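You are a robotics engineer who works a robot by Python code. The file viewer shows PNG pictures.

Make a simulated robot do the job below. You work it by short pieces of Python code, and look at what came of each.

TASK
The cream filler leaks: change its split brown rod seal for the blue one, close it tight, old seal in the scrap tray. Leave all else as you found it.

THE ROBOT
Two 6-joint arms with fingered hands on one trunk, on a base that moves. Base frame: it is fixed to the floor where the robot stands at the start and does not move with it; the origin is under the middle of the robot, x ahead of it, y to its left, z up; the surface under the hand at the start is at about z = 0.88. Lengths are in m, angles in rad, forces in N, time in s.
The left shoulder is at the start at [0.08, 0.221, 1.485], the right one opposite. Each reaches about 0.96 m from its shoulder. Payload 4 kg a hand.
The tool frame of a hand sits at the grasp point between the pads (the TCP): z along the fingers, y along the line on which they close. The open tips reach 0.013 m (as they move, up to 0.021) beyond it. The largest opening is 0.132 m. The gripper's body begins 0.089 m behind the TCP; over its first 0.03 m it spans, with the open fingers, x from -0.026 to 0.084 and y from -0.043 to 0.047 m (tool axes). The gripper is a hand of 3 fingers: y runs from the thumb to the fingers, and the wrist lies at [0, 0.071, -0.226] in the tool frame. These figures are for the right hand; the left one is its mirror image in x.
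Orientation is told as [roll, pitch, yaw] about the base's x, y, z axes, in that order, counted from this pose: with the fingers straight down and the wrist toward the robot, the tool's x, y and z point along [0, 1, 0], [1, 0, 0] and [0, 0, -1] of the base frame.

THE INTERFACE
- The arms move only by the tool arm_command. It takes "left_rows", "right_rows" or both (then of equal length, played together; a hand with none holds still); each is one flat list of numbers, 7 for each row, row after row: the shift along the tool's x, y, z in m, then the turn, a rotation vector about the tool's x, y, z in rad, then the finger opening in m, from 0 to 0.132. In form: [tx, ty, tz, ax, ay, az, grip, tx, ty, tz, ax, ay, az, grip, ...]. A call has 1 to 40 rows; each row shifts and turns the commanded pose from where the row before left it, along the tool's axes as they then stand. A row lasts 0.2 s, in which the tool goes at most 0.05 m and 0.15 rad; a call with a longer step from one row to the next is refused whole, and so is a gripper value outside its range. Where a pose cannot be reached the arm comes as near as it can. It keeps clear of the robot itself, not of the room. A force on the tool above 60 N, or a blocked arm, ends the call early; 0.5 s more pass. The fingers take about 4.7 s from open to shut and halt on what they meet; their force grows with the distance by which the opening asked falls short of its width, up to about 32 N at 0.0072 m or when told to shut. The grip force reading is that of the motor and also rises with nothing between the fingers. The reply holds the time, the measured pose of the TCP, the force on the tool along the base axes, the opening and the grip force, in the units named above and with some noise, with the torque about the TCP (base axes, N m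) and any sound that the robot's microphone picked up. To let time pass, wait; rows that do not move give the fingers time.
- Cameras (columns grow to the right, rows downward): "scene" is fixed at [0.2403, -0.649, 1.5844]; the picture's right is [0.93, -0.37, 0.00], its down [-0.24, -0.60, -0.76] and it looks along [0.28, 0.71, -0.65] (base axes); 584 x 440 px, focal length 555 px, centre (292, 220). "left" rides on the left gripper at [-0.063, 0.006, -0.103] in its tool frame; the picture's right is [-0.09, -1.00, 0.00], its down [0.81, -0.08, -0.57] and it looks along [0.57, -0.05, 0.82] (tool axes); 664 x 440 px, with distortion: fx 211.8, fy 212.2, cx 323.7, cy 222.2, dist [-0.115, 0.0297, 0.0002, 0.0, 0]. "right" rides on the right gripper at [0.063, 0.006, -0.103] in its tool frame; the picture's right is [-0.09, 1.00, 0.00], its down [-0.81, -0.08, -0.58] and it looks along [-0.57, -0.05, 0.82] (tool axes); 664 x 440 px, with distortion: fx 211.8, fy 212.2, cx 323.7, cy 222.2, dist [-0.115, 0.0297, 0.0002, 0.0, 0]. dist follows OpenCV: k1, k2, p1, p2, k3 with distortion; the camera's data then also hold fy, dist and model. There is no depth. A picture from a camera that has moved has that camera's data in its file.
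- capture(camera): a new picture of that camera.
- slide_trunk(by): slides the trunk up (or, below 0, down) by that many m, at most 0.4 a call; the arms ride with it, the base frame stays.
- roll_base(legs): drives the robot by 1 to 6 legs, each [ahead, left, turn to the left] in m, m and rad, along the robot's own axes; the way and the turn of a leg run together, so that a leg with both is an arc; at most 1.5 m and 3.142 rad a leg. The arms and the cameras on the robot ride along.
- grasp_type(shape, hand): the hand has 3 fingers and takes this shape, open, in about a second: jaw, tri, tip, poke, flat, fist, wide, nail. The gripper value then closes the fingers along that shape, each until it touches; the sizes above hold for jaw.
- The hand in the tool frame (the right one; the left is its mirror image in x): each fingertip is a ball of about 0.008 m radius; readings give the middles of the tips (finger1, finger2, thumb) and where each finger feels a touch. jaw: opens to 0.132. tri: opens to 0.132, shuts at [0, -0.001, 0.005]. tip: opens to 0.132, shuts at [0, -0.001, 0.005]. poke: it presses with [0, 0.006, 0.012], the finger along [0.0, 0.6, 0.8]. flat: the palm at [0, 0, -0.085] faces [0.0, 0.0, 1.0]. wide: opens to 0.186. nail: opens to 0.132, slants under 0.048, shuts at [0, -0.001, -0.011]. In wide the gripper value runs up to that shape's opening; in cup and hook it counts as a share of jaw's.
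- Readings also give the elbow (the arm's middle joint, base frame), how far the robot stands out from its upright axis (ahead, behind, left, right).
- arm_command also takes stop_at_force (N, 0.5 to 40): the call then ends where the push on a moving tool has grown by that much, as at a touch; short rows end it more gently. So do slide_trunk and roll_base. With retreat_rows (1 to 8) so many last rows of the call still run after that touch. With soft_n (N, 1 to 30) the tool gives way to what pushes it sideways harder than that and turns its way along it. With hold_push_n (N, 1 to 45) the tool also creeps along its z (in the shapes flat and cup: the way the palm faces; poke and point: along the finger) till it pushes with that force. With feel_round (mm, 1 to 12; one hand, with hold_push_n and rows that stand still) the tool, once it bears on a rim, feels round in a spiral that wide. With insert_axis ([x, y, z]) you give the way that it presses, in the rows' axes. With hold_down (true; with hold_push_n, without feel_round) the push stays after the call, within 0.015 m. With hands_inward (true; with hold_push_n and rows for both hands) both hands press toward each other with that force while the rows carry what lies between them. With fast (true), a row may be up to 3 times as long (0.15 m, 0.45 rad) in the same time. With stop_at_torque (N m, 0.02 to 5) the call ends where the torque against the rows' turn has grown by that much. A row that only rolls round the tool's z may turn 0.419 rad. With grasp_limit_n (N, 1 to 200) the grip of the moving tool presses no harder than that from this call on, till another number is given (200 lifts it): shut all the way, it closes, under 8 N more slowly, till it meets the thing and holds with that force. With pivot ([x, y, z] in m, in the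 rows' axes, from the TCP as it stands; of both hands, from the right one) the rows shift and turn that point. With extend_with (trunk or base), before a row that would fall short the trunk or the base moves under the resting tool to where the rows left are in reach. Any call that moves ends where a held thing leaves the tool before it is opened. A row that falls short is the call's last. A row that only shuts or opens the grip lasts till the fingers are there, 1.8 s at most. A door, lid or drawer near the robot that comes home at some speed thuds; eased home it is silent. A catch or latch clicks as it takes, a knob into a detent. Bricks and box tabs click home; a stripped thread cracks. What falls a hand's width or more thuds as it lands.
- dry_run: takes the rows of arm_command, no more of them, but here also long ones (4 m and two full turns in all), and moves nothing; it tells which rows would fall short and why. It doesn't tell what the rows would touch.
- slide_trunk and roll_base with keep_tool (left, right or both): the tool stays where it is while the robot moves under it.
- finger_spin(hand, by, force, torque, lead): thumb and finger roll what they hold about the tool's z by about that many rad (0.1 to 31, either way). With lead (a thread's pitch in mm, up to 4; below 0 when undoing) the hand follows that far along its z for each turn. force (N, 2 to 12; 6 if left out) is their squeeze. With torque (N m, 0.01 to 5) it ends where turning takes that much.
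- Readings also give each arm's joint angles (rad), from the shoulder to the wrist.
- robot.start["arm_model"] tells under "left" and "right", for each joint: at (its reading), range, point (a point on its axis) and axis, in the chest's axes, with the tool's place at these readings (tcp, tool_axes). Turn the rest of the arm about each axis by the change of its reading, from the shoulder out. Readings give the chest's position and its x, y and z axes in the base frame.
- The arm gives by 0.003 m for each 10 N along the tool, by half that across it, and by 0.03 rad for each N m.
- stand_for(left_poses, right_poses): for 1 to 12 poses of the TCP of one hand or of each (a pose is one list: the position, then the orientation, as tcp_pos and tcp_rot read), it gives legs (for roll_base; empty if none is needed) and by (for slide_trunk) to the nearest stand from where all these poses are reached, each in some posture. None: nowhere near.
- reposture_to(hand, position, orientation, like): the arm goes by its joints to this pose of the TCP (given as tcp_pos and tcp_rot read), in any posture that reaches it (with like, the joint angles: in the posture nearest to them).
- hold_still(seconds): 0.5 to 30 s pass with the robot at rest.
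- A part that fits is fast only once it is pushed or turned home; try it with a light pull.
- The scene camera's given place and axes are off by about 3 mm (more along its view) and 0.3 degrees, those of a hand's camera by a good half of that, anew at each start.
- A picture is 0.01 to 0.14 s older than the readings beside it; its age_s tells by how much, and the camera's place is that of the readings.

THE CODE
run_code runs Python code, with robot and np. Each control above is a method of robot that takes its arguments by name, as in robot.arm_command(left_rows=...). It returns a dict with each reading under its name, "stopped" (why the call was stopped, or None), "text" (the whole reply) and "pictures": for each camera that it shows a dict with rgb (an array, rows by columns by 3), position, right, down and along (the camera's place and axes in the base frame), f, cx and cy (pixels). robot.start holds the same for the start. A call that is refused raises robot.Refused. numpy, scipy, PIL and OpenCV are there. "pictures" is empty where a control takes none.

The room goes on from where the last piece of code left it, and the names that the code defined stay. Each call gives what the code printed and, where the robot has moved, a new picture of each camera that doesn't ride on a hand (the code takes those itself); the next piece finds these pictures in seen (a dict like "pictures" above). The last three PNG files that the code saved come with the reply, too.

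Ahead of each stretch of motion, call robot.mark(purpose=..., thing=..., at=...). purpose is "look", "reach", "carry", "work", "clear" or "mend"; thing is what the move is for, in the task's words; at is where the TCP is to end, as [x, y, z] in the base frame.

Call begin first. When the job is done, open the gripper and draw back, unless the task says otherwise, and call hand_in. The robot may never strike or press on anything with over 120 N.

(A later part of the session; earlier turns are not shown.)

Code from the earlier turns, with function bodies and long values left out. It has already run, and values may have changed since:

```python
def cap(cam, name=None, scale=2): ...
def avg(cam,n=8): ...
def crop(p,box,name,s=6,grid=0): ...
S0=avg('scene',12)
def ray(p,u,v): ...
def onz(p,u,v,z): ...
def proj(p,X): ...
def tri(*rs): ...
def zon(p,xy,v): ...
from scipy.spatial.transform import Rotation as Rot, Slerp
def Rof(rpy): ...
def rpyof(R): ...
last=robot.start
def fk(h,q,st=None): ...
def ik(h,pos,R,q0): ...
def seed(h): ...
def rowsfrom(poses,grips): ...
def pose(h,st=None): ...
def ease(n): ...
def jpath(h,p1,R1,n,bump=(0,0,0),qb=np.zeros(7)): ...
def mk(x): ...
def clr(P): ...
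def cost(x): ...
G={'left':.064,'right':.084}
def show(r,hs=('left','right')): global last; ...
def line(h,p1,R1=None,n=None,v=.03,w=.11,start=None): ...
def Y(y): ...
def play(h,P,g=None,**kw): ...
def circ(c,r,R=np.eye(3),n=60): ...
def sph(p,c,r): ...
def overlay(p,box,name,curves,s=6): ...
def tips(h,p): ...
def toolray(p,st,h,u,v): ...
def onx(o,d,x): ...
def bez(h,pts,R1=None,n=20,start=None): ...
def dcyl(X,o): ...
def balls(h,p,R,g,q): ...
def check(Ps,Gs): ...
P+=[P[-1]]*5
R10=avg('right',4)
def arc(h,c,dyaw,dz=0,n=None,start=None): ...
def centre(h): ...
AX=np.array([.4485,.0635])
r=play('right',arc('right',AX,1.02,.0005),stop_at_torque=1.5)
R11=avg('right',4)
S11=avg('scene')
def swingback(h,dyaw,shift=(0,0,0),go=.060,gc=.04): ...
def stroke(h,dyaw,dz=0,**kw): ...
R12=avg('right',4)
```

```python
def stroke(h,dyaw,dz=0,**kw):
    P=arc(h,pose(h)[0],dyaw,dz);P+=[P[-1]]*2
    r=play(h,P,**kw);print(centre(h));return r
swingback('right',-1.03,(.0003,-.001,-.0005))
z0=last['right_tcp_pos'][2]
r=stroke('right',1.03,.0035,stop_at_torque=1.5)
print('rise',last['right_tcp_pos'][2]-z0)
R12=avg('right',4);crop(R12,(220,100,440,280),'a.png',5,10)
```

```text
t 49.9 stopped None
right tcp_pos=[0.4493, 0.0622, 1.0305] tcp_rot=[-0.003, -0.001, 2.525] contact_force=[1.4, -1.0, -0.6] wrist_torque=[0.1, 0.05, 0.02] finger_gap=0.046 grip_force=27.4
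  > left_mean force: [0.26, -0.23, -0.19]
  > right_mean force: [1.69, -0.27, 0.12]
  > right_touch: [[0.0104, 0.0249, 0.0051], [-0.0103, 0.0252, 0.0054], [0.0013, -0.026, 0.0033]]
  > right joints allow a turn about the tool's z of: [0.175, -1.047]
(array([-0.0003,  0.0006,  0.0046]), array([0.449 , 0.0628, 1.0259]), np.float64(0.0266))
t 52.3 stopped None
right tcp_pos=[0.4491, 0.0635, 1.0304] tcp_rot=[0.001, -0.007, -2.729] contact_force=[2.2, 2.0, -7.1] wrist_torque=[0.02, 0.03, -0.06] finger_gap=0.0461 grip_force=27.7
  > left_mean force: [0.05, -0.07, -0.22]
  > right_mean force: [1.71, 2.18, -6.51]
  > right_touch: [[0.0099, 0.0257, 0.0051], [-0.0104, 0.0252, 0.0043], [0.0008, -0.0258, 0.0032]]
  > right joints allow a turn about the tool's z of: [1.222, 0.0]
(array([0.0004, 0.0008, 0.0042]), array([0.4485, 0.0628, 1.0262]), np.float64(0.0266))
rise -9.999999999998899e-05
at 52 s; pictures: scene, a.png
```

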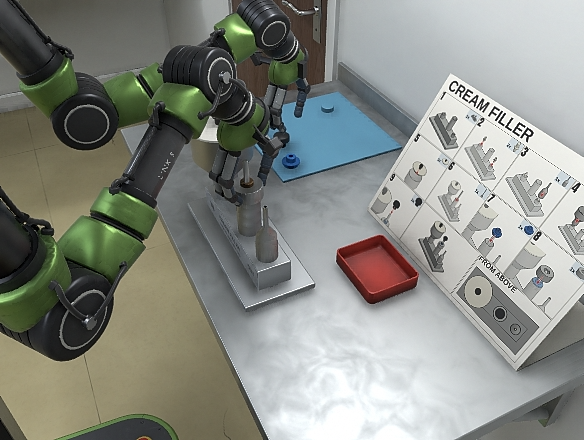

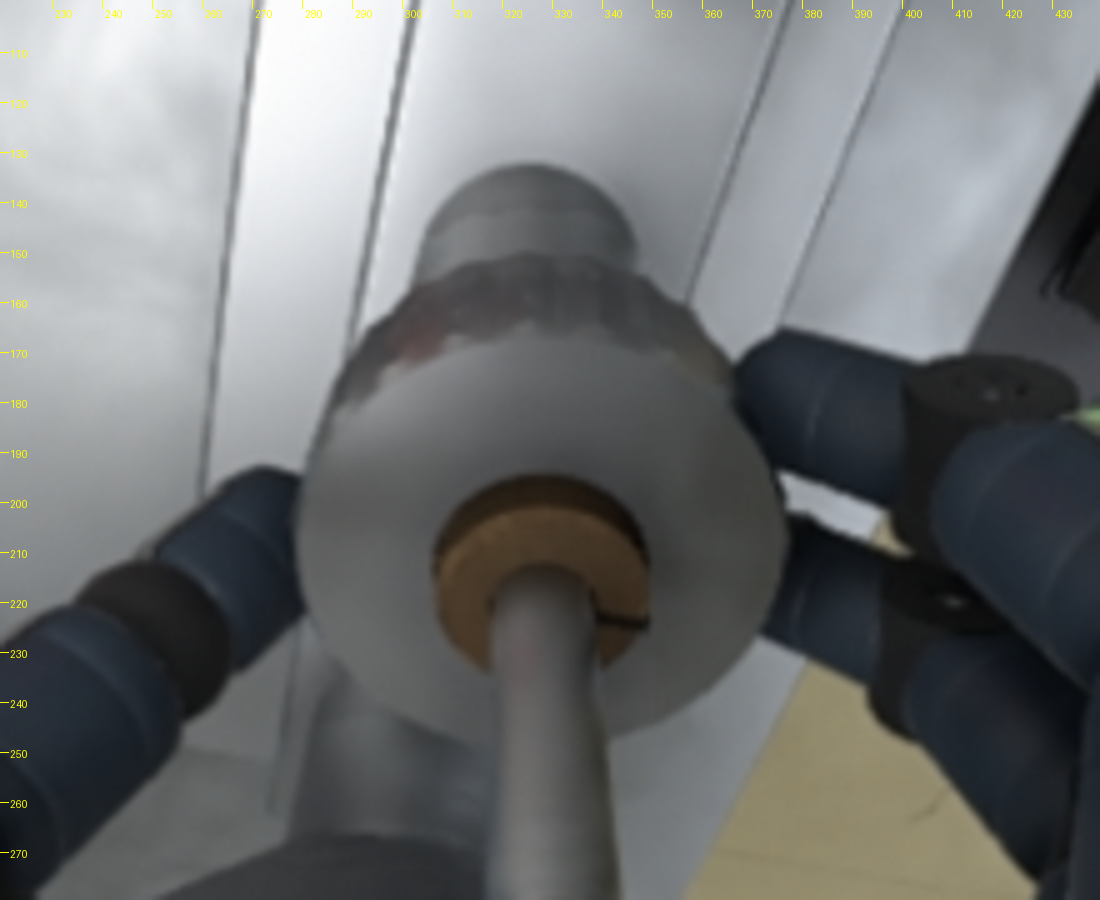

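```python
nst=3
for k in range(4):
    swingback('right',-1.03,(0,0,-.003))
    z0=last['right_tcp_pos'][2]
    r=stroke('right',1.03,.0034,stop_at_torque=1.5);nst+=1
    print('== stroke',nst,'rise',last['right_tcp_pos'][2]-z0)
    if r['stopped'] or r['right_mean force'][2]>-3.5 or 'heard' in r['text']: break
R12=avg('right',4);crop(R12,(220,100,440,280),'a.png',5,10)
```

```text
t 57.2 stopped None
right tcp_pos=[0.4492, 0.0623, 1.0297] tcp_rot=[-0.001, -0.002, 2.523] contact_force=[2.7, -1.9, 0.8] wrist_torque=[0.02, 0.06, 0.01] finger_gap=0.0448 grip_force=23.2
  > left_mean force: [-0.11, -0.03, -0.04]
  > right_mean force: [2.1, -1.56, -0.15]
  > right_touch: [[0.0109, 0.0262, 0.0044], [-0.0104, 0.0243, 0.005], [0.0004, -0.0254, 0.0027]]
  > right joints allow a turn about the tool's z of: [0.175, -1.047]
(array([0.0024, 0.0011, 0.004 ]), array([0.4469, 0.061 , 1.0257]), np.float64(0.0265))
t 59.5 stopped None
right tcp_pos=[0.4494, 0.0653, 1.0324] tcp_rot=[0.002, -0.003, -2.726] contact_force=[0.7, 2.0, -9.1] wrist_torque=[0.01, 0.01, -0.06] finger_gap=0.0448 grip_force=21.2
  > left_mean force: [0.25, 0.03, 0.56]
  > right_mean force: [-0.02, 2.76, -8.91]
  > right_touch: [[0.0093, 0.0259, 0.0059], [-0.0093, 0.0254, 0.0051], [-0.0006, -0.0252, 0.0037]]
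  > right joints allow a turn about the tool's z of: [1.222, 0.0]
(array([0.0007, 0.0011, 0.0049]), array([0.4487, 0.0643, 1.0275]), np.float64(0.0263))
== stroke 4 rise 0.0026999999999999247
t 64.4 stopped None
right tcp_pos=[0.4496, 0.0619, 1.0322] tcp_rot=[0.006, -0.005, 2.524] contact_force=[1.9, -1.7, 0.2] wrist_torque=[0.04, 0.05, -0.03] finger_gap=0.0459 grip_force=25.9
  > left_mean force: [-0.57, 0.07, -0.02]
  > right_mean force: [1.62, -1.35, -0.33]
  > right_touch: [[0.0096, 0.0258, 0.0045], [-0.0087, 0.0254, 0.0049], [-0.0009, -0.0259, 0.0023]]
  > right joints allow a turn about the tool's z of: [0.175, -1.047]
(array([0.001 , 0.0006, 0.0039]), array([0.4485, 0.0614, 1.0283]), np.float64(0.0266))
t 67.0 stopped None
right tcp_pos=[0.4487, 0.0645, 1.0333] tcp_rot=[0.012, -0.008, -2.721] contact_force=[-3.2, 1.1, -8.8] wrist_torque=[-0.04, 0.07, -0.03] finger_gap=0.0455 grip_force=24.3
  > left_mean force: [-0.12, 0.13, 0.16]
  > right_mean force: [-2.47, 0.73, -8.79]
  > right_touch: [[0.0109, 0.0251, 0.0061], [-0.0084, 0.0258, 0.0049], [-0.0011, -0.0252, 0.0027]]
  > right joints allow a turn about the tool's z of: [1.222, 0.0]
(array([0.0004, 0.001 , 0.0046]), array([0.4479, 0.0637, 1.0287]), np.float64(0.0263))
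== stroke 5 rise 0.001100000000000101
t 71.8 stopped None
right tcp_pos=[0.449, 0.063, 1.0318] tcp_rot=[0.004, 0.006, 2.53] contact_force=[1.4, -0.2, 0.0] wrist_torque=[0.06, 0.1, 0.04] finger_gap=0.0453 grip_force=23.3
  > left_mean force: [0.37, -0.03, 0.12]
  > right_mean force: [1.74, -0.67, -0.27]
  > right_touch: [[0.0096, 0.0269, 0.0046], [-0.009, 0.0242, 0.005], [0.0008, -0.0248, 0.0042]]
  > right joints allow a turn about the tool's z of: [0.175, -1.047]
(array([0.0038, 0.0013, 0.0046]), array([0.4458, 0.0606, 1.0272]), np.float64(0.0263))
t 74.2 stopped None
right tcp_pos=[0.4493, 0.0647, 1.0322] tcp_rot=[0.003, 0.003, -2.724] contact_force=[2.2, 3.0, -4.2] wrist_torque=[-0.05, 0.03, -0.04] finger_gap=0.0448 grip_force=21.9
  > left_mean force: [0.04, -0.61, -0.02]
  > right_mean force: [2.15, 2.65, -6.11]
  > right_touch: [[0.0093, 0.0265, 0.0047], [-0.0093, 0.0241, 0.0047], [0.0012, -0.0253, 0.0041]]
  > right joints allow a turn about the tool's z of: [1.222, 0.0]
(array([0.0031, 0.0009, 0.0045]), array([0.4497, 0.0614, 1.0277]), np.float64(0.0263))
== stroke 6 rise 0.00039999999999995595
t 79.3 stopped None
right tcp_pos=[0.4482, 0.0629, 1.0319] tcp_rot=[-0.002, 0.009, 2.527] contact_force=[1.9, -1.9, -0.5] wrist_torque=[0.05, 0.03, -0.01] finger_gap=0.0455 grip_force=24.0
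  > left_mean force: [0.04, 0.28, 0.01]
  > right_mean force: [2.52, -1.54, -0.15]
  > right_touch: [[0.0093, 0.025, 0.0053], [-0.009, 0.0246, 0.0046], [0.0002, -0.0251, 0.0034]]
  > right joints allow a turn about the tool's z of: [0.175, -1.047]
(array([0.0007, 0.0007, 0.0044]), array([0.4473, 0.0627, 1.0275]), np.float64(0.0258))
t 81.9 stopped None
right tcp_pos=[0.4487, 0.0621, 1.0314] tcp_rot=[-0.006, 0.004, -2.725] contact_force=[-1.6, 0.2, -6.9] wrist_torque=[-0.07, 0.12, -0.05] finger_gap=0.0452 grip_force=22.8
  > left_mean force: [-0.19, -0.23, -0.23]
  > right_mean force: [-0.96, -0.07, -7.15]
  > right_touch: [[0.0103, 0.0247, 0.0046], [-0.0093, 0.0249, 0.005], [0.0003, -0.0256, 0.0029]]
  > right joints allow a turn about the tool's z of: [1.222, 0.0]
(array([0.0003, 0.0006, 0.0042]), array([0.4483, 0.0617, 1.0272]), np.float64(0.0262))
== stroke 7 rise -0.0004999999999999449
at 82 s; pictures: scene, a.png
```

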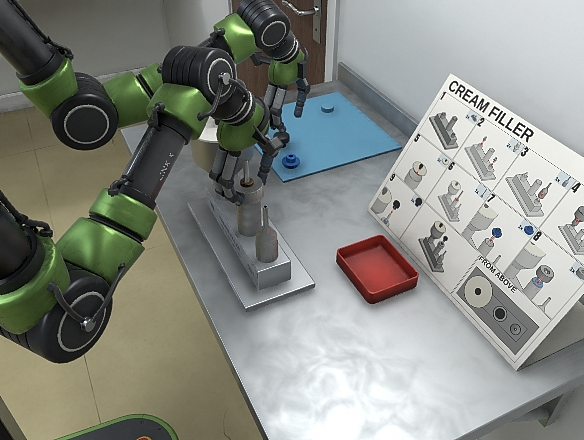

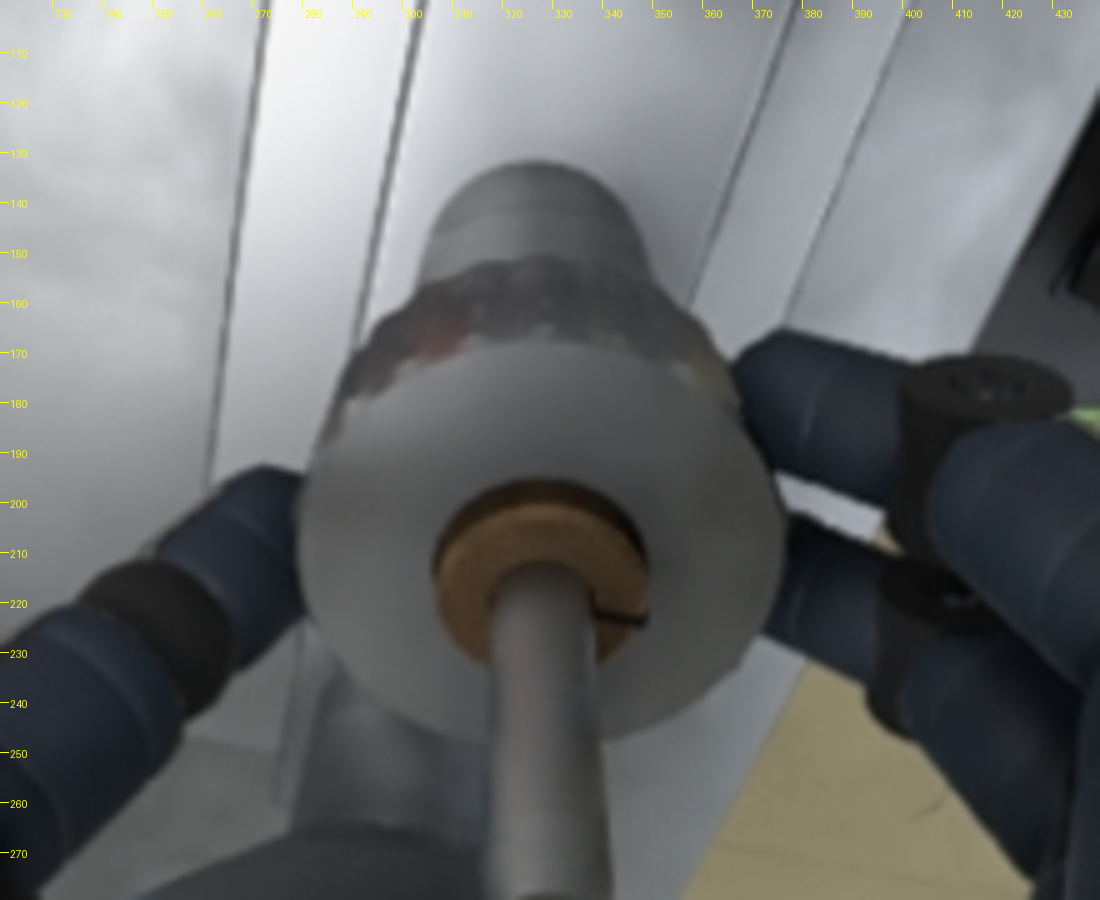

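```python
for k in range(4):
    swingback('right',-1.03,(0,0,-.003))
    z0=last['right_tcp_pos'][2]
    r=stroke('right',1.03,.0034,stop_at_torque=1.5);nst+=1
    print('== stroke',nst,'rise',last['right_tcp_pos'][2]-z0)
    if r['stopped'] or r['right_mean force'][2]>-3.5 or 'heard' in r['text']: break
R12=avg('right',4);crop(R12,(220,100,440,300),'a.png',5,10)
```

```text
t 86.5 stopped None
right tcp_pos=[0.4492, 0.062, 1.0317] tcp_rot=[-0.008, 0.0, 2.53] contact_force=[2.9, -1.3, 0.3] wrist_torque=[0.05, 0.1, -0.01] finger_gap=0.0464 grip_force=27.8
  > left_mean force: [-0.08, -0.11, 0.23]
  > right_mean force: [2.48, -0.8, -0.1]
  > right_touch: [[0.0092, 0.0251, 0.0047], [-0.009, 0.0262, 0.0049], [0.0002, -0.0269, 0.0035]]
  > right joints allow a turn about the tool's z of: [0.175, -1.047]
(array([-0.0014,  0.0002,  0.0044]), array([0.4499, 0.0633, 1.0273]), np.float64(0.0271))
t 89.0 stopped None
right tcp_pos=[0.4482, 0.0639, 1.0322] tcp_rot=[-0.007, -0.004, -2.723] contact_force=[-0.5, 3.2, -8.3] wrist_torque=[0.02, 0.08, -0.03] finger_gap=0.0464 grip_force=27.9
  > left_mean force: [0.1, -0.02, -0.22]
  > right_mean force: [1.6, 3.04, -7.21]
  > right_touch: [[0.0102, 0.0254, 0.0052], [-0.0081, 0.0265, 0.0054], [0.0009, -0.0264, 0.0029]]
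  > right joints allow a turn about the tool's z of: [1.222, 0.0]
(array([-0.0005,  0.0006,  0.0045]), array([0.4474, 0.0641, 1.0277]), np.float64(0.027))
== stroke 8 rise 0.0004999999999999449
t 93.9 stopped None
right tcp_pos=[0.4491, 0.0631, 1.0317] tcp_rot=[-0.005, -0.009, 2.535] contact_force=[1.5, -1.7, 0.2] wrist_torque=[0.05, 0.06, 0.05] finger_gap=0.046 grip_force=26.6
  > left_mean force: [-0.35, 0.26, -0.06]
  > right_mean force: [2.43, -1.4, -0.05]
  > right_touch: [[0.0094, 0.0246, 0.0058], [-0.0104, 0.0241, 0.005], [0.0001, -0.0248, 0.0032]]
  > right joints allow a turn about the tool's z of: [0.175, -1.047]
(array([0.0001, 0.0008, 0.0047]), array([0.4484, 0.0635, 1.027 ]), np.float64(0.0256))
t 96.2 stopped None
right tcp_pos=[0.4488, 0.0635, 1.0326] tcp_rot=[-0.003, -0.011, -2.724] contact_force=[-1.2, 2.0, -5.4] wrist_torque=[0.0, 0.11, -0.06] finger_gap=0.0456 grip_force=26.0
  > left_mean force: [-0.24, 0.02, -0.17]
  > right_mean force: [-1.86, 2.63, -5.26]
  > right_touch: [[0.0092, 0.0256, 0.0052], [-0.0095, 0.025, 0.0045], [0.0003, -0.0253, 0.0029]]
  > right joints allow a turn about the tool's z of: [1.222, 0.0]
(array([0.0006, 0.0009, 0.0042]), array([0.4482, 0.0626, 1.0284]), np.float64(0.0262))
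== stroke 9 rise 0.0008999999999999009
t 101.3 stopped None
right tcp_pos=[0.4504, 0.0636, 1.0332] tcp_rot=[0.008, -0.007, 2.528] contact_force=[2.1, -0.6, 0.0] wrist_torque=[0.05, 0.06, -0.02] finger_gap=0.0455 grip_force=25.1
  > left_mean force: [-0.06, -0.29, -0.07]
  > right_mean force: [1.29, -0.67, -0.39]
  > right_touch: [[0.0098, 0.0259, 0.0051], [-0.0087, 0.0269, 0.0055], [-0.0007, -0.0242, 0.0029]]
  > right joints allow a turn about the tool's z of: [0.175, -1.047]
(array([-0.0008,  0.002 ,  0.0045]), array([0.4492, 0.0654, 1.0287]), np.float64(0.0262))
t 103.7 stopped None
right tcp_pos=[0.4488, 0.065, 1.0344] tcp_rot=[0.009, -0.008, -2.721] contact_force=[0.4, 1.1, -9.7] wrist_torque=[-0.07, 0.08, -0.06] finger_gap=0.0454 grip_force=24.6
  > left_mean force: [0.15, 0.11, 0.26]
  > right_mean force: [0.97, 0.69, -7.88]
  > right_touch: [[0.0097, 0.025, 0.0048], [-0.0081, 0.0245, 0.0053], [-0.001, -0.0248, 0.0035]]
  > right joints allow a turn about the tool's z of: [1.222, 0.0]
(array([0.0015, 0.0007, 0.0045]), array([0.4487, 0.0633, 1.0299]), np.float64(0.0256))
== stroke 10 rise 0.0012000000000000899
t 108.2 stopped None
right tcp_pos=[0.4486, 0.0652, 1.0336] tcp_rot=[0.007, 0.002, 2.532] contact_force=[2.5, 0.9, 0.4] wrist_torque=[0.05, 0.03, 0.08] finger_gap=0.046 grip_force=26.7
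  > left_mean force: [-0.06, -0.01, 0.08]
  > right_mean force: [1.58, 0.1, 0.06]
  > right_touch: [[0.0105, 0.025, 0.0045], [-0.0094, 0.0242, 0.0048], [0.0014, -0.0258, 0.003]]
  > right joints allow a turn about the tool's z of: [0.175, -1.047]
(array([0.0015, 0.0004, 0.0041]), array([0.4474, 0.0641, 1.0295]), np.float64(0.0262))
t 110.5 stopped None
right tcp_pos=[0.4477, 0.0648, 1.0337] tcp_rot=[0.013, -0.004, -2.716] contact_force=[-2.4, 4.8, -7.7] wrist_torque=[0.03, 0.01, -0.04] finger_gap=0.0458 grip_force=25.5
  > left_mean force: [-0.2, 0.04, 0.39]
  > right_mean force: [-2.84, 4.35, -7.82]
  > right_touch: [[0.0101, 0.0249, 0.0054], [-0.0101, 0.0243, 0.0054], [0.0001, -0.0259, 0.0025]]
  > right joints allow a turn about the tool's z of: [1.222, 0.0]
(array([0.0007, 0.0004, 0.0044]), array([0.4477, 0.0639, 1.0293]), np.float64(0.0263))
== stroke 11 rise 9.999999999998899e-05
at 111 s; pictures: scene, a.png
```

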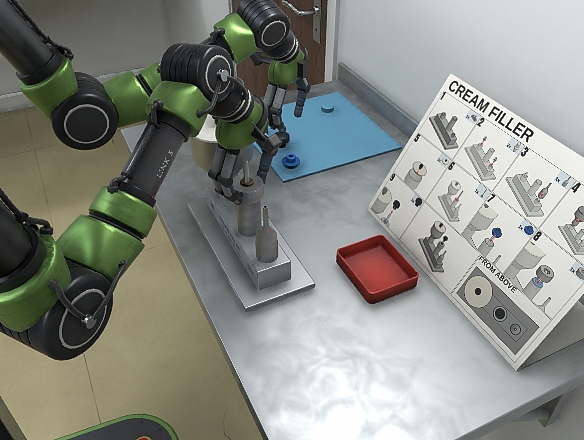

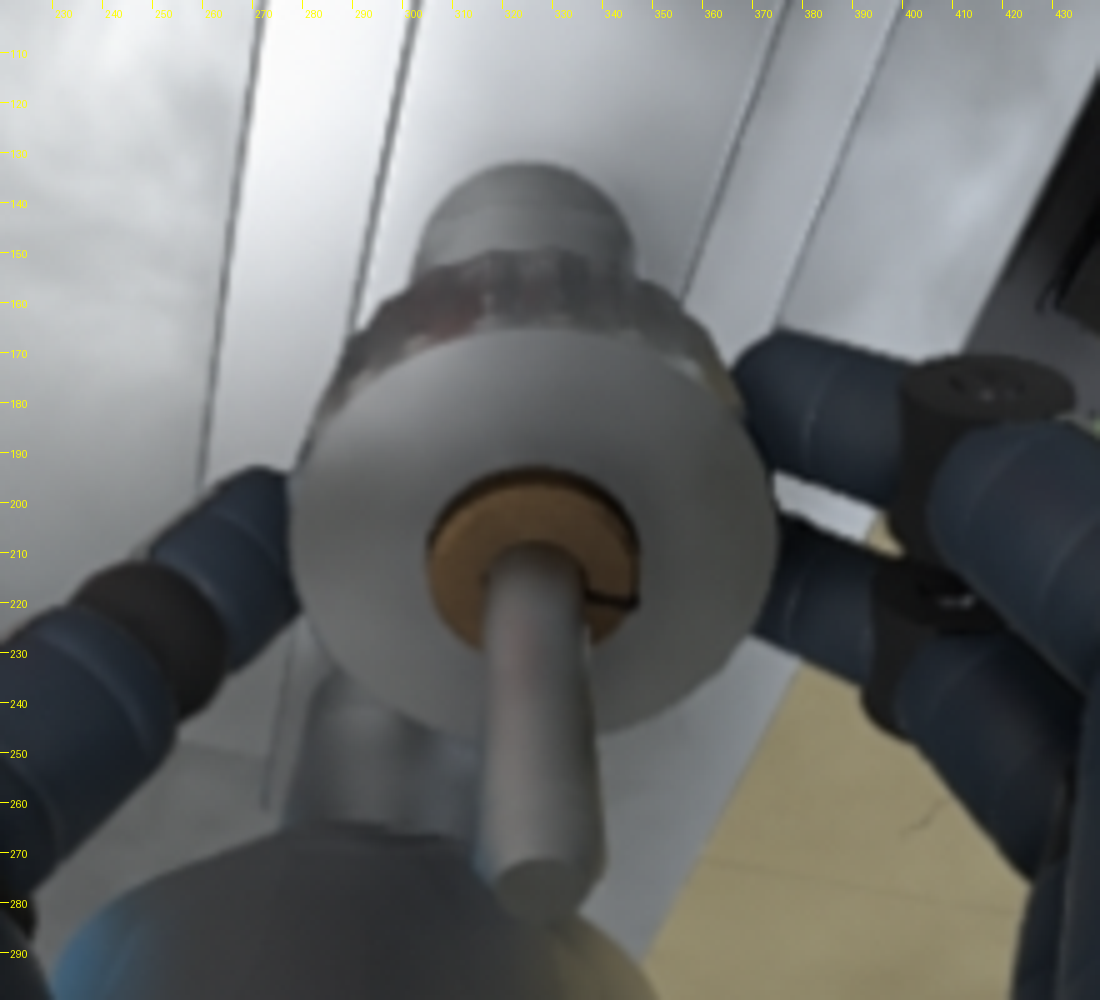

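```python
def swingback(h,dyaw,shift=(0,0,0),go=.060,gc=.04,level=0):
    p,R=pose(h); sh=R.T@np.array(shift); tl=R.T@np.cross(R[:,2],[0,0,-1])*level
    rows=[[0,0,0,0,0,0,go-.007],[*(sh/2),*(tl/2),go-.002],[*(sh/2),*(tl/2),go]]
    for f in (.12,.24,.28,.24,.12): rows.append([0,0,0,0,0,-dyaw*f,go])
    rows+=[[0,0,0,0,0,0,gc],[0,0,0,0,0,0,gc]]
    r=robot.arm_command(**{h+'_rows':[float(x) for x in np.ravel(rows)]});G[h]=gc;show(r,[h]);return r
def stroke(h,dyaw,dz=0,n=9,**kw):
    rows=[[0,0,-dz*d,0,0,-dyaw*d,G[h]] for d in np.diff(ease(n))]+[[0]*6+[G[h]]]*2
    r=robot.arm_command(**{h+'_rows':[float(x) for x in np.ravel(rows)]},**kw);show(r,[h]);return r
def show(r,hs=('left','right')):
    global last
    last=r
    print('t',r['time'],'stopped',r['stopped'])
    for h in hs: print(h,*[f"{k}={r[h+'_'+k]}" for k in ['tcp_pos','tcp_rot','contact_force','mean force','wrist_torque','finger_gap','grip_force','touch'] if h+'_'+k in r])
    for l in r['text'].split('\n'):
        k=l.split(':')[0]
        if k not in robot.start and not any(s in k for s in ['mean force','_touch','joints allow','stopped in']): print('  >',l)
for k in range(4):
    swingback('right',-1.03,(0,0,-.003),level=.7 if k==0 else 0)
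    z0=last['right_tcp_pos'][2]
    r=stroke('right',1.03,.0034,stop_at_torque=1.5);nst+=1
    print('== stroke',nst,'rise',last['right_tcp_pos'][2]-z0)
    if r['stopped'] or r['right_mean force'][2]>-3.5 or 'heard' in r['text']: break
R12=avg('right',4);crop(R12,(220,100,440,300),'a.png',5,10)
```

```text
t 115.3 stopped None
right tcp_pos=[0.4501, 0.0629, 1.0354] tcp_rot=[-0.003, -0.001, 2.535] contact_force=[1.9, -0.3, -0.3] mean force=[1.78, -1.26, 0.08] wrist_torque=[0.05, 0.08, -0.03] finger_gap=0.0453 grip_force=24.9 touch=[[0.0102, 0.0256, 0.0043], [-0.0096, 0.0247, 0.0045], [0.0003, -0.0235, 0.0038]]
t 118.0 stopped None
right tcp_pos=[0.4487, 0.0642, 1.0355] tcp_rot=[0.001, 0.003, -2.721] contact_force=[2.4, 2.2, -5.8] mean force=[3.02, 2.07, -6.09] wrist_torque=[-0.04, 0.08, -0.04] finger_gap=0.0453 grip_force=24.0 touch=[[0.0103, 0.0251, 0.0043], [-0.0099, 0.0249, 0.0049], [-0.0001, -0.0248, 0.0036]]
== stroke 12 rise 9.999999999998899e-05
t 122.8 stopped None
right tcp_pos=[0.4482, 0.0616, 1.0336] tcp_rot=[-0.004, -0.002, 2.536] contact_force=[1.5, -1.9, 0.3] mean force=[1.8, -1.6, -0.07] wrist_torque=[0.02, 0.07, 0.0] finger_gap=0.0458 grip_force=26.5 touch=[[0.0105, 0.0242, 0.0044], [-0.0097, 0.0265, 0.0052], [-0.0012, -0.0241, 0.0032]]
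t 125.3 stopped None
right tcp_pos=[0.4489, 0.0632, 1.0357] tcp_rot=[0.002, 0.005, -2.724] contact_force=[-0.4, 0.3, -8.2] mean force=[0.79, 0.58, -7.58] wrist_torque=[-0.04, 0.09, -0.04] finger_gap=0.0454 grip_force=23.8 touch=[[0.0098, 0.0259, 0.0052], [-0.0092, 0.0258, 0.0052], [-0.0012, -0.0253, 0.0033]]
== stroke 13 rise 0.0020999999999999908
t 129.8 stopped None
right tcp_pos=[0.4497, 0.0633, 1.0336] tcp_rot=[-0.005, -0.001, 2.532] contact_force=[1.6, -0.5, 0.8] mean force=[1.19, -0.87, 0.05] wrist_torque=[0.01, 0.07, 0.02] finger_gap=0.0459 grip_force=27.4 touch=[[0.0095, 0.0257, 0.0049], [-0.0101, 0.0251, 0.0055], [0.0004, -0.0258, 0.003]]
t 132.4 stopped None
right tcp_pos=[0.4478, 0.0641, 1.0345] tcp_rot=[-0.002, 0.001, -2.718] contact_force=[-0.3, 2.2, -5.7] mean force=[-1.07, 3.09, -5.36] wrist_torque=[-0.06, 0.12, -0.03] finger_gap=0.0456 grip_force=26.1 touch=[[0.009, 0.0254, 0.0059], [-0.01, 0.0252, 0.005], [0.0015, -0.0254, 0.0036]]
== stroke 14 rise 0.0008999999999999009
t 137.3 stopped None
right tcp_pos=[0.4491, 0.0617, 1.036] tcp_rot=[-0.004, 0.001, 2.536] contact_force=[2.4, -1.7, -0.1] mean force=[2.54, -1.28, 0.21] wrist_torque=[0.05, 0.07, -0.01] finger_gap=0.0456 grip_force=24.4 touch=[[0.0099, 0.0257, 0.0043], [-0.0089, 0.0249, 0.0044], [0.0007, -0.0254, 0.0033]]
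t 139.6 stopped None
right tcp_pos=[0.4476, 0.0642, 1.0371] tcp_rot=[0.002, 0.0, -2.717] contact_force=[-1.5, 1.6, -4.4] mean force=[-1.62, 1.56, -4.64] wrist_torque=[-0.03, 0.04, -0.03] finger_gap=0.0449 grip_force=21.5 touch=[[0.0093, 0.025, 0.005], [-0.0093, 0.0254, 0.005], [-0.0001, -0.025, 0.0043]]
== stroke 15 rise 0.0010999999999998789
at 140 s; pictures: scene, a.png
```

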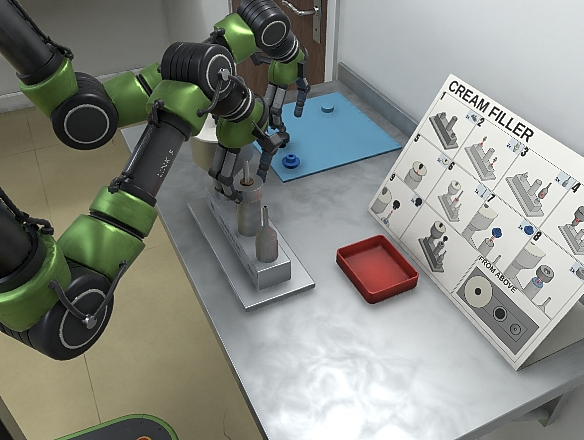

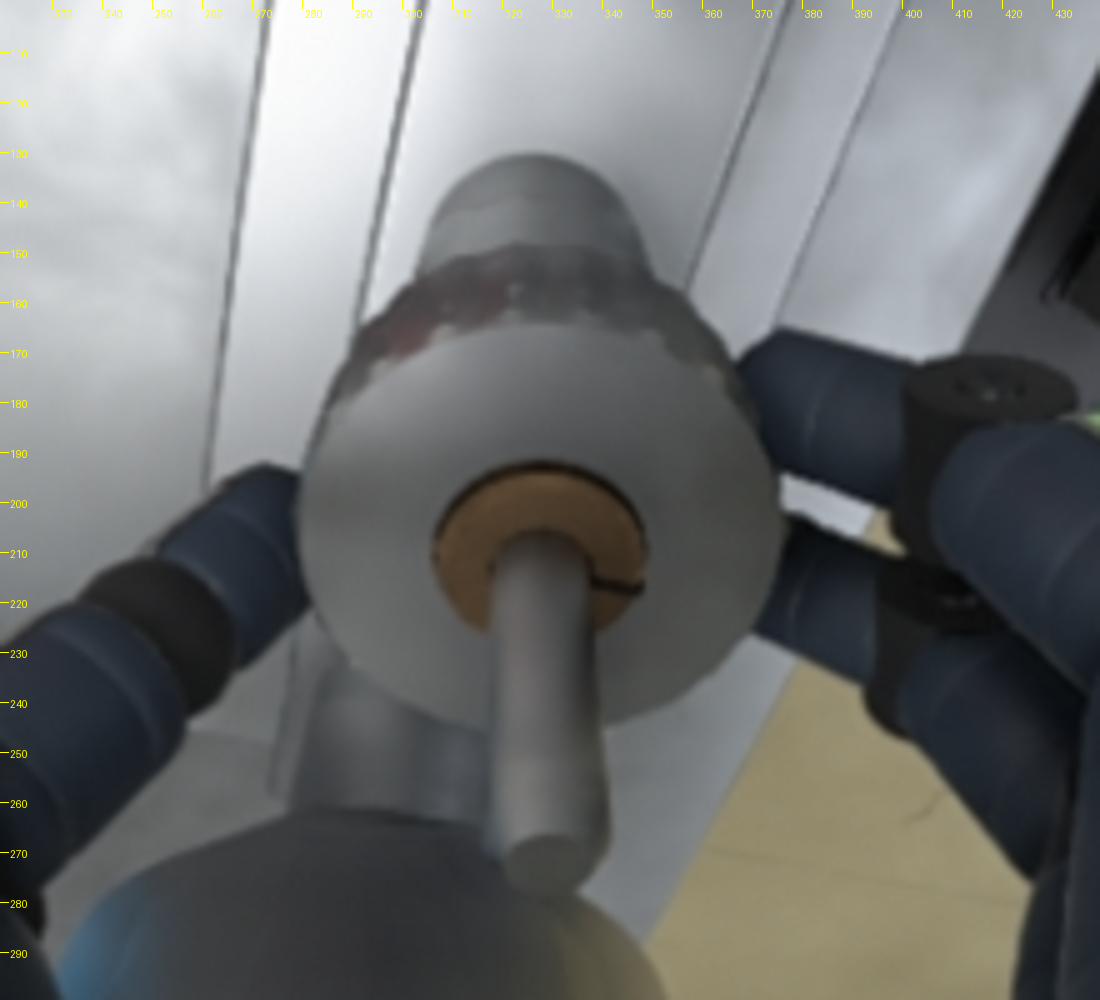

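```python
p,R=pose('right')
r=play('right',[(p+[0,0,.001*k],R) for k in range(0,7)],stop_at_force=5)
R13=avg('right',4);crop(R13,(220,100,440,300),'a.png',5,10)
```

```text
t 141.0 stopped stopped in row 4 (right hand): the force on the tool changed by as much as was asked; the commanded pose now lies on the row's line, as far along as the tool got
right tcp_pos=[0.4476, 0.0642, 1.0369] tcp_rot=[0.001, -0.003, -2.715] contact_force=[-1.8, 1.6, -0.5] wrist_torque=[0.01, 0.04, -0.04] finger_gap=0.0449 grip_force=21.4 touch=[[0.0099, 0.0249, 0.0048], [-0.0097, 0.0253, 0.0046], [0.0004, -0.0243, 0.0039]]
at 141 s; pictures: scene, a.png
```

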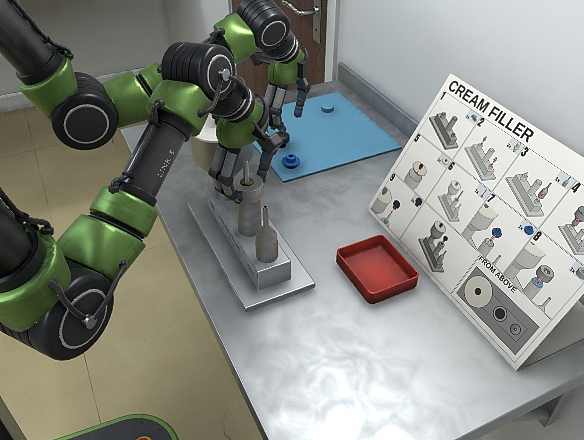

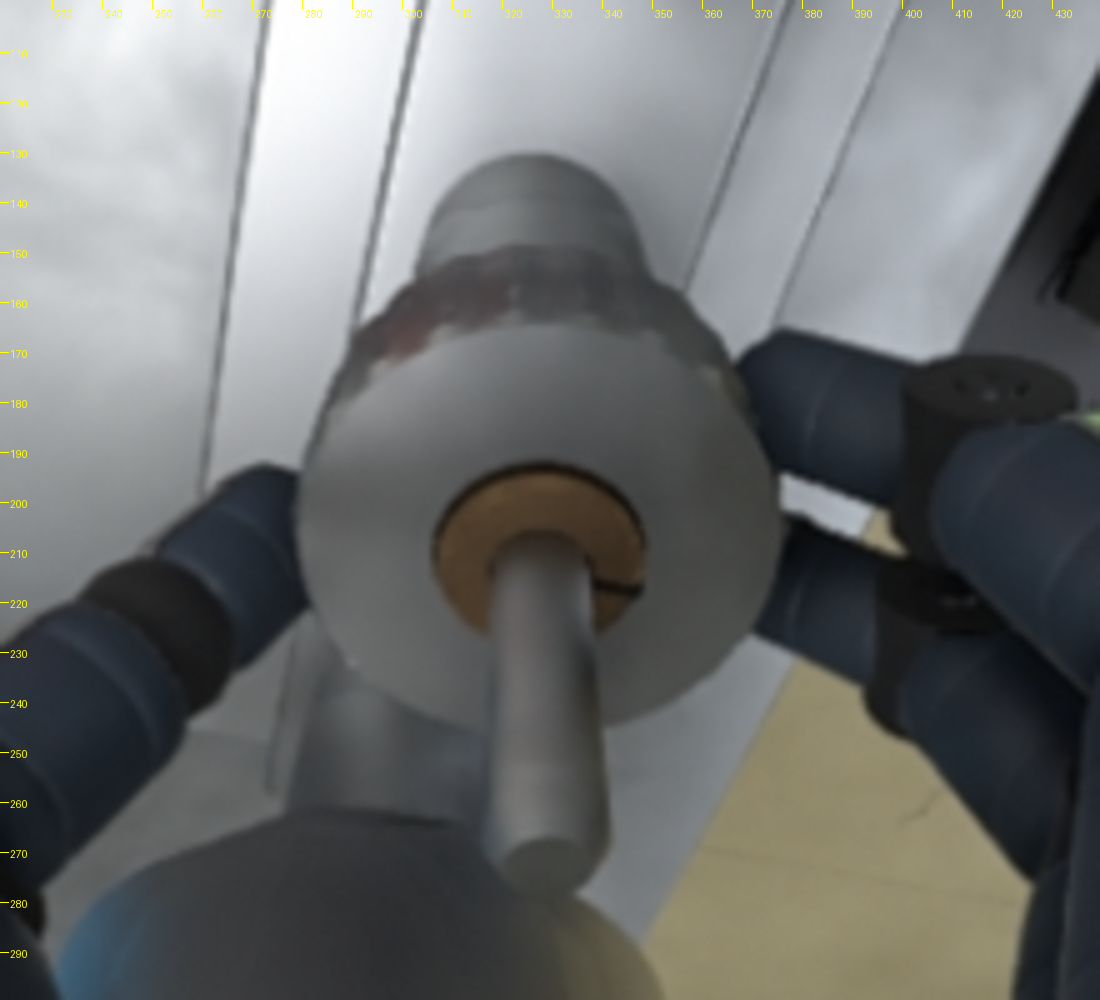

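```python
for k in range(4):
    swingback('right',-1.03,(0,0,-.001 if k==0 else -.003))
    z0=last['right_tcp_pos'][2]
    r=stroke('right',1.03,.0034,stop_at_torque=1.5);nst+=1
    print('== stroke',nst,'rise',last['right_tcp_pos'][2]-z0)
    if r['stopped'] or r['right_mean force'][2]>-3.5 or 'heard' in r['text']: break
R12=avg('right',4);crop(R12,(220,100,440,300),'a.png',5,10)
```

```text
t 145.2 stopped None
right tcp_pos=[0.449, 0.0627, 1.0357] tcp_rot=[-0.007, 0.001, 2.533] contact_force=[2.9, 1.5, 1.1] mean force=[2.19, 0.16, -0.07] wrist_torque=[0.06, 0.08, 0.04] finger_gap=0.0465 grip_force=29.1 touch=[[0.0112, 0.0266, 0.0053], [-0.0093, 0.0247, 0.0043], [0.0006, -0.0252, 0.0031]]
t 147.4 stopped None
right tcp_pos=[0.4477, 0.0643, 1.0368] tcp_rot=[0.002, 0.002, -2.718] contact_force=[-0.3, 2.5, -3.8] mean force=[-0.69, 2.93, -4.08] wrist_torque=[0.01, 0.04, -0.05] finger_gap=0.0465 grip_force=28.2 touch=[[0.0107, 0.0262, 0.005], [-0.008, 0.0245, 0.0052], [0.0008, -0.0262, 0.003]]
== stroke 16 rise 0.0010999999999998789
t 152.3 stopped None
right tcp_pos=[0.4494, 0.0621, 1.0369] tcp_rot=[-0.005, -0.002, 2.533] contact_force=[1.9, -0.4, -0.2] mean force=[2.14, -0.86, 0.22] wrist_torque=[0.08, 0.05, 0.02] finger_gap=0.0455 grip_force=24.8 touch=[[0.0081, 0.0265, 0.0049], [-0.0097, 0.0251, 0.0043], [-0.0002, -0.0245, 0.0032]]
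t 154.7 stopped None
right tcp_pos=[0.4487, 0.0626, 1.0359] tcp_rot=[0.004, -0.002, -2.718] contact_force=[1.2, 0.2, -7.9] mean force=[0.78, -0.19, -7.3] wrist_torque=[-0.03, 0.06, -0.02] finger_gap=0.0456 grip_force=25.1 touch=[[0.0093, 0.0244, 0.0049], [-0.0109, 0.0248, 0.0057], [0.0003, -0.0259, 0.003]]
== stroke 17 rise -0.0009999999999998899
t 159.1 stopped None
right tcp_pos=[0.4485, 0.0637, 1.0376] tcp_rot=[-0.005, 0.0, 2.54] contact_force=[1.9, 0.0, 0.3] mean force=[1.15, -0.84, 0.04] wrist_torque=[0.05, 0.12, -0.03] finger_gap=0.0456 grip_force=24.5 touch=[[0.0102, 0.0254, 0.005], [-0.0091, 0.0264, 0.0057], [-0.0009, -0.025, 0.003]]
t 161.5 stopped None
right tcp_pos=[0.4481, 0.0635, 1.0375] tcp_rot=[0.001, 0.005, -2.717] contact_force=[-2.7, -0.2, -10.1] mean force=[-2.39, 0.55, -8.43] wrist_torque=[0.02, 0.08, -0.05] finger_gap=0.0449 grip_force=24.1 touch=[[0.0105, 0.0244, 0.0047], [-0.009, 0.0256, 0.005], [-0.0013, -0.0246, 0.004]]
== stroke 18 rise -9.999999999998899e-05
t 165.9 stopped None
right tcp_pos=[0.4498, 0.0624, 1.0385] tcp_rot=[-0.004, 0.001, 2.541] contact_force=[2.0, -0.9, 0.3] mean force=[2.3, -1.35, 0.08] wrist_torque=[0.04, 0.1, 0.03] finger_gap=0.0457 grip_force=24.6 touch=[[0.01, 0.0257, 0.0056], [-0.0097, 0.0249, 0.0054], [0.0011, -0.0254, 0.0032]]
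t 168.2 stopped None
right tcp_pos=[0.4473, 0.0643, 1.0428] tcp_rot=[0.003, 0.003, -2.718] contact_force=[1.4, 1.1, -1.8] mean force=[1.27, 1.62, -1.54] wrist_torque=[0.02, 0.01, 0.0] finger_gap=0.0453 grip_force=23.9 touch=[[0.0093, 0.0268, 0.0057], [-0.0094, 0.0244, 0.0051], [0.0004, -0.0249, 0.0029]]
== stroke 19 rise 0.0042999999999999705
at 168 s; pictures: scene, a.png
```

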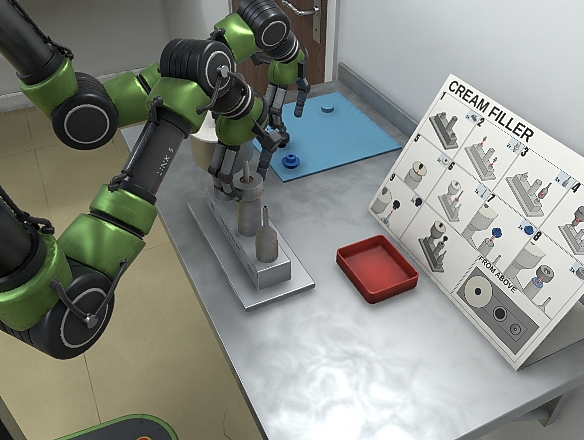

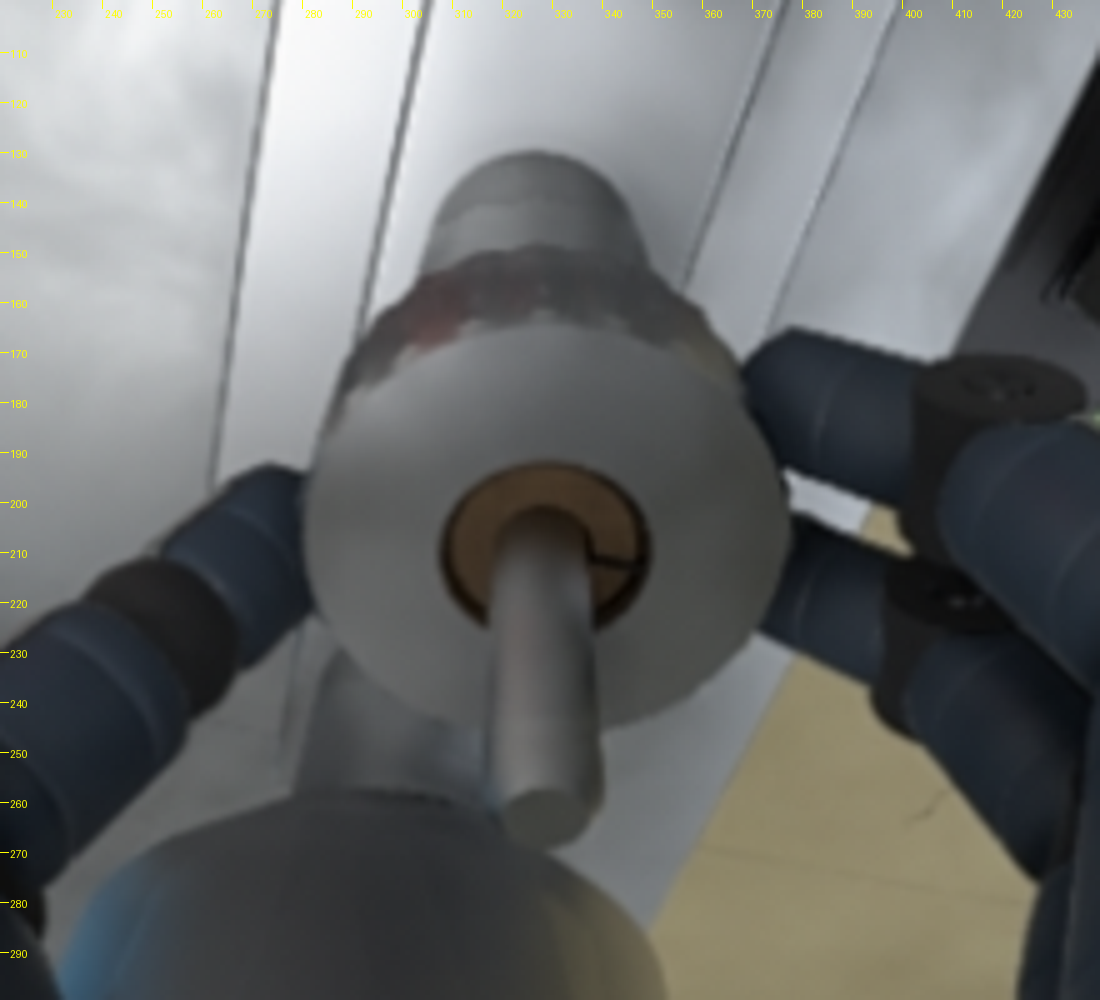

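```python
CAPFREE=pose('right');RCAP=R12
def B_at(h,p,yaw,g):
    q,e=ik(h,np.array(p),Y(yaw),seed(h));return balls(h,np.array(p),Y(yaw),g,q),e,q
def dist(a,b): return (np.linalg.norm(a[:,None,:3]-b[None,:,:3],axis=2)-a[:,None,3]-b[None,:,3]).min()
def occl(B,X):
    o=S0['position'];d=np.array(X)-o;L=np.linalg.norm(d);d/=L;t=np.clip((B[:,:3]-o)@d,0,L);return (np.linalg.norm(B[:,:3]-o-np.outer(t,d),axis=1)-B[:,3]).min()
LB=[B_at('left',p,y,.04)[0] for p,y in [((.448,.063,1.04),-3.0),((.448,.063,1.13),-3.0),((.58,0,1.08),-3.1),((.635,-.06,.98),-3.2),((.635,-.06,.91),-3.2)]]
for p,y in [((.49,-.18,1.11),2.6),((.48,-.2,1.15),2.9),((.49,-.22,1.15),2.85),((.5,-.24,1.16),2.8),((.44,-.18,1.13),2.95),((.41,-.17,1.12),2.95),((.47,-.22,1.16),2.85)]:
    B,e,q=B_at('right',p,y,.046)
    print(p,y,round(e,3),q.round(2),[round(dist(B,b),3) for b in LB],[round(occl(B,(.448,.063,z)),3) for z in (1.03,1.09,1.12)])
```

```text
(0.49, -0.18, 1.11) 2.6 0.0 [-0.22  0.14  0.    2.22 -0.47 -1.79 -2.62] [np.float64(0.095), np.float64(0.084), np.float64(0.044), np.float64(0.04), np.float64(0.068)] [np.float64(-0.001), np.float64(-0.024), np.float64(-0.032)]
(0.48, -0.2, 1.15) 2.9 0.0 [-0.11  0.17  0.    2.33 -0.23 -1.83 -2.93] [np.float64(0.136), np.float64(0.119), np.float64(0.09), np.float64(0.075), np.float64(0.092)] [np.float64(-0.003), np.float64(-0.018), np.float64(-0.03)]
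(0.49, -0.22, 1.15) 2.85 0.0 [-0.06  0.19  0.    2.31 -0.23 -1.82 -2.93] [np.float64(0.149), np.float64(0.137), np.float64(0.106), np.float64(0.087), np.float64(0.108)] [np.float64(-0.017), np.float64(-0.028), np.float64(-0.043)]
(0.5, -0.24, 1.16) 2.8 0.0 [-0.01  0.24  0.    2.28 -0.23 -1.85 -2.93] [np.float64(0.162), np.float64(0.157), np.float64(0.12), np.float64(0.105), np.float64(0.118)] [np.float64(-0.028), np.float64(-0.032), np.float64(-0.035)]
(0.44, -0.18, 1.13) 2.95 0.0 [-0.18  0.04  0.    2.42 -0.24 -1.8  -2.9 ] [np.float64(0.117), np.float64(0.1), np.float64(0.084), np.float64(0.075), np.float64(0.085)] [np.float64(0.002), np.float64(0.011), np.float64(-0.003)]
(0.41, -0.17, 1.12) 2.95 0.0 [-0.24 -0.05  0.    2.49 -0.28 -1.78 -2.86] [np.float64(0.107), np.float64(0.093), np.float64(0.091), np.float64(0.088), np.float64(0.093)] [np.float64(-0.003), np.float64(-0.02), np.float64(-0.02)]
(0.47, -0.22, 1.16) 2.85 0.0 [-0.06  0.17  0.    2.38 -0.24 -1.88 -2.94] [np.float64(0.151), np.float64(0.136), np.float64(0.111), np.float64(0.099), np.float64(0.117)] [np.float64(-0.003), np.float64(-0.019), np.float64(-0.029)]
at 168 s; pictures: none, as the robot has not moved
```

```python
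PARK=np.array([.445,-.18,1.135])
robot.mark(purpose='carry',thing='knurled cap, off the rod',at=list(PARK))
p,R=pose('right')
r=play('right',[(p+[0,0,.005*k],R) for k in range(0,5)],stop_at_force=6)
if not r['stopped']:
    p,R=pose('right')
    P=[(p+[0,0,z],R) for z in (0,.006,.018,.033)]
    P+=bez('right',[(p[0],p[1],1.15),(p[0],.03,1.135),PARK],Y(2.95),n=12,start=P[-1])[2:]
    play('right',P)
S14=avg('scene');crop(S14,(210,140,290,240),'a.png',10,10)
R14=avg('right',4);crop(R14,(200,130,460,400),'b.png',4,10)
```

```text
t 169.7 stopped None
right tcp_pos=[0.4492, 0.0625, 1.0626] tcp_rot=[0.002, 0.003, -2.718] contact_force=[0.4, 0.1, -0.9] wrist_torque=[0.01, 0.01, 0.01] finger_gap=0.0455 grip_force=23.8 touch=[[0.0085, 0.0273, 0.0042], [-0.0105, 0.0246, 0.0049], [0.0013, -0.0244, 0.0031]]
t 173.0 stopped None
right tcp_pos=[0.4436, -0.1803, 1.1341] tcp_rot=[-0.007, 0.005, 2.955] contact_force=[-0.2, -0.5, -1.2] wrist_torque=[-0.01, -0.04, 0.03] finger_gap=0.0455 grip_force=23.0 touch=[[0.0094, 0.0266, 0.0047], [-0.0101, 0.0248, 0.0053], [0.0007, -0.0256, 0.0036]]
at 173 s; pictures: scene, a.png, b.png
```

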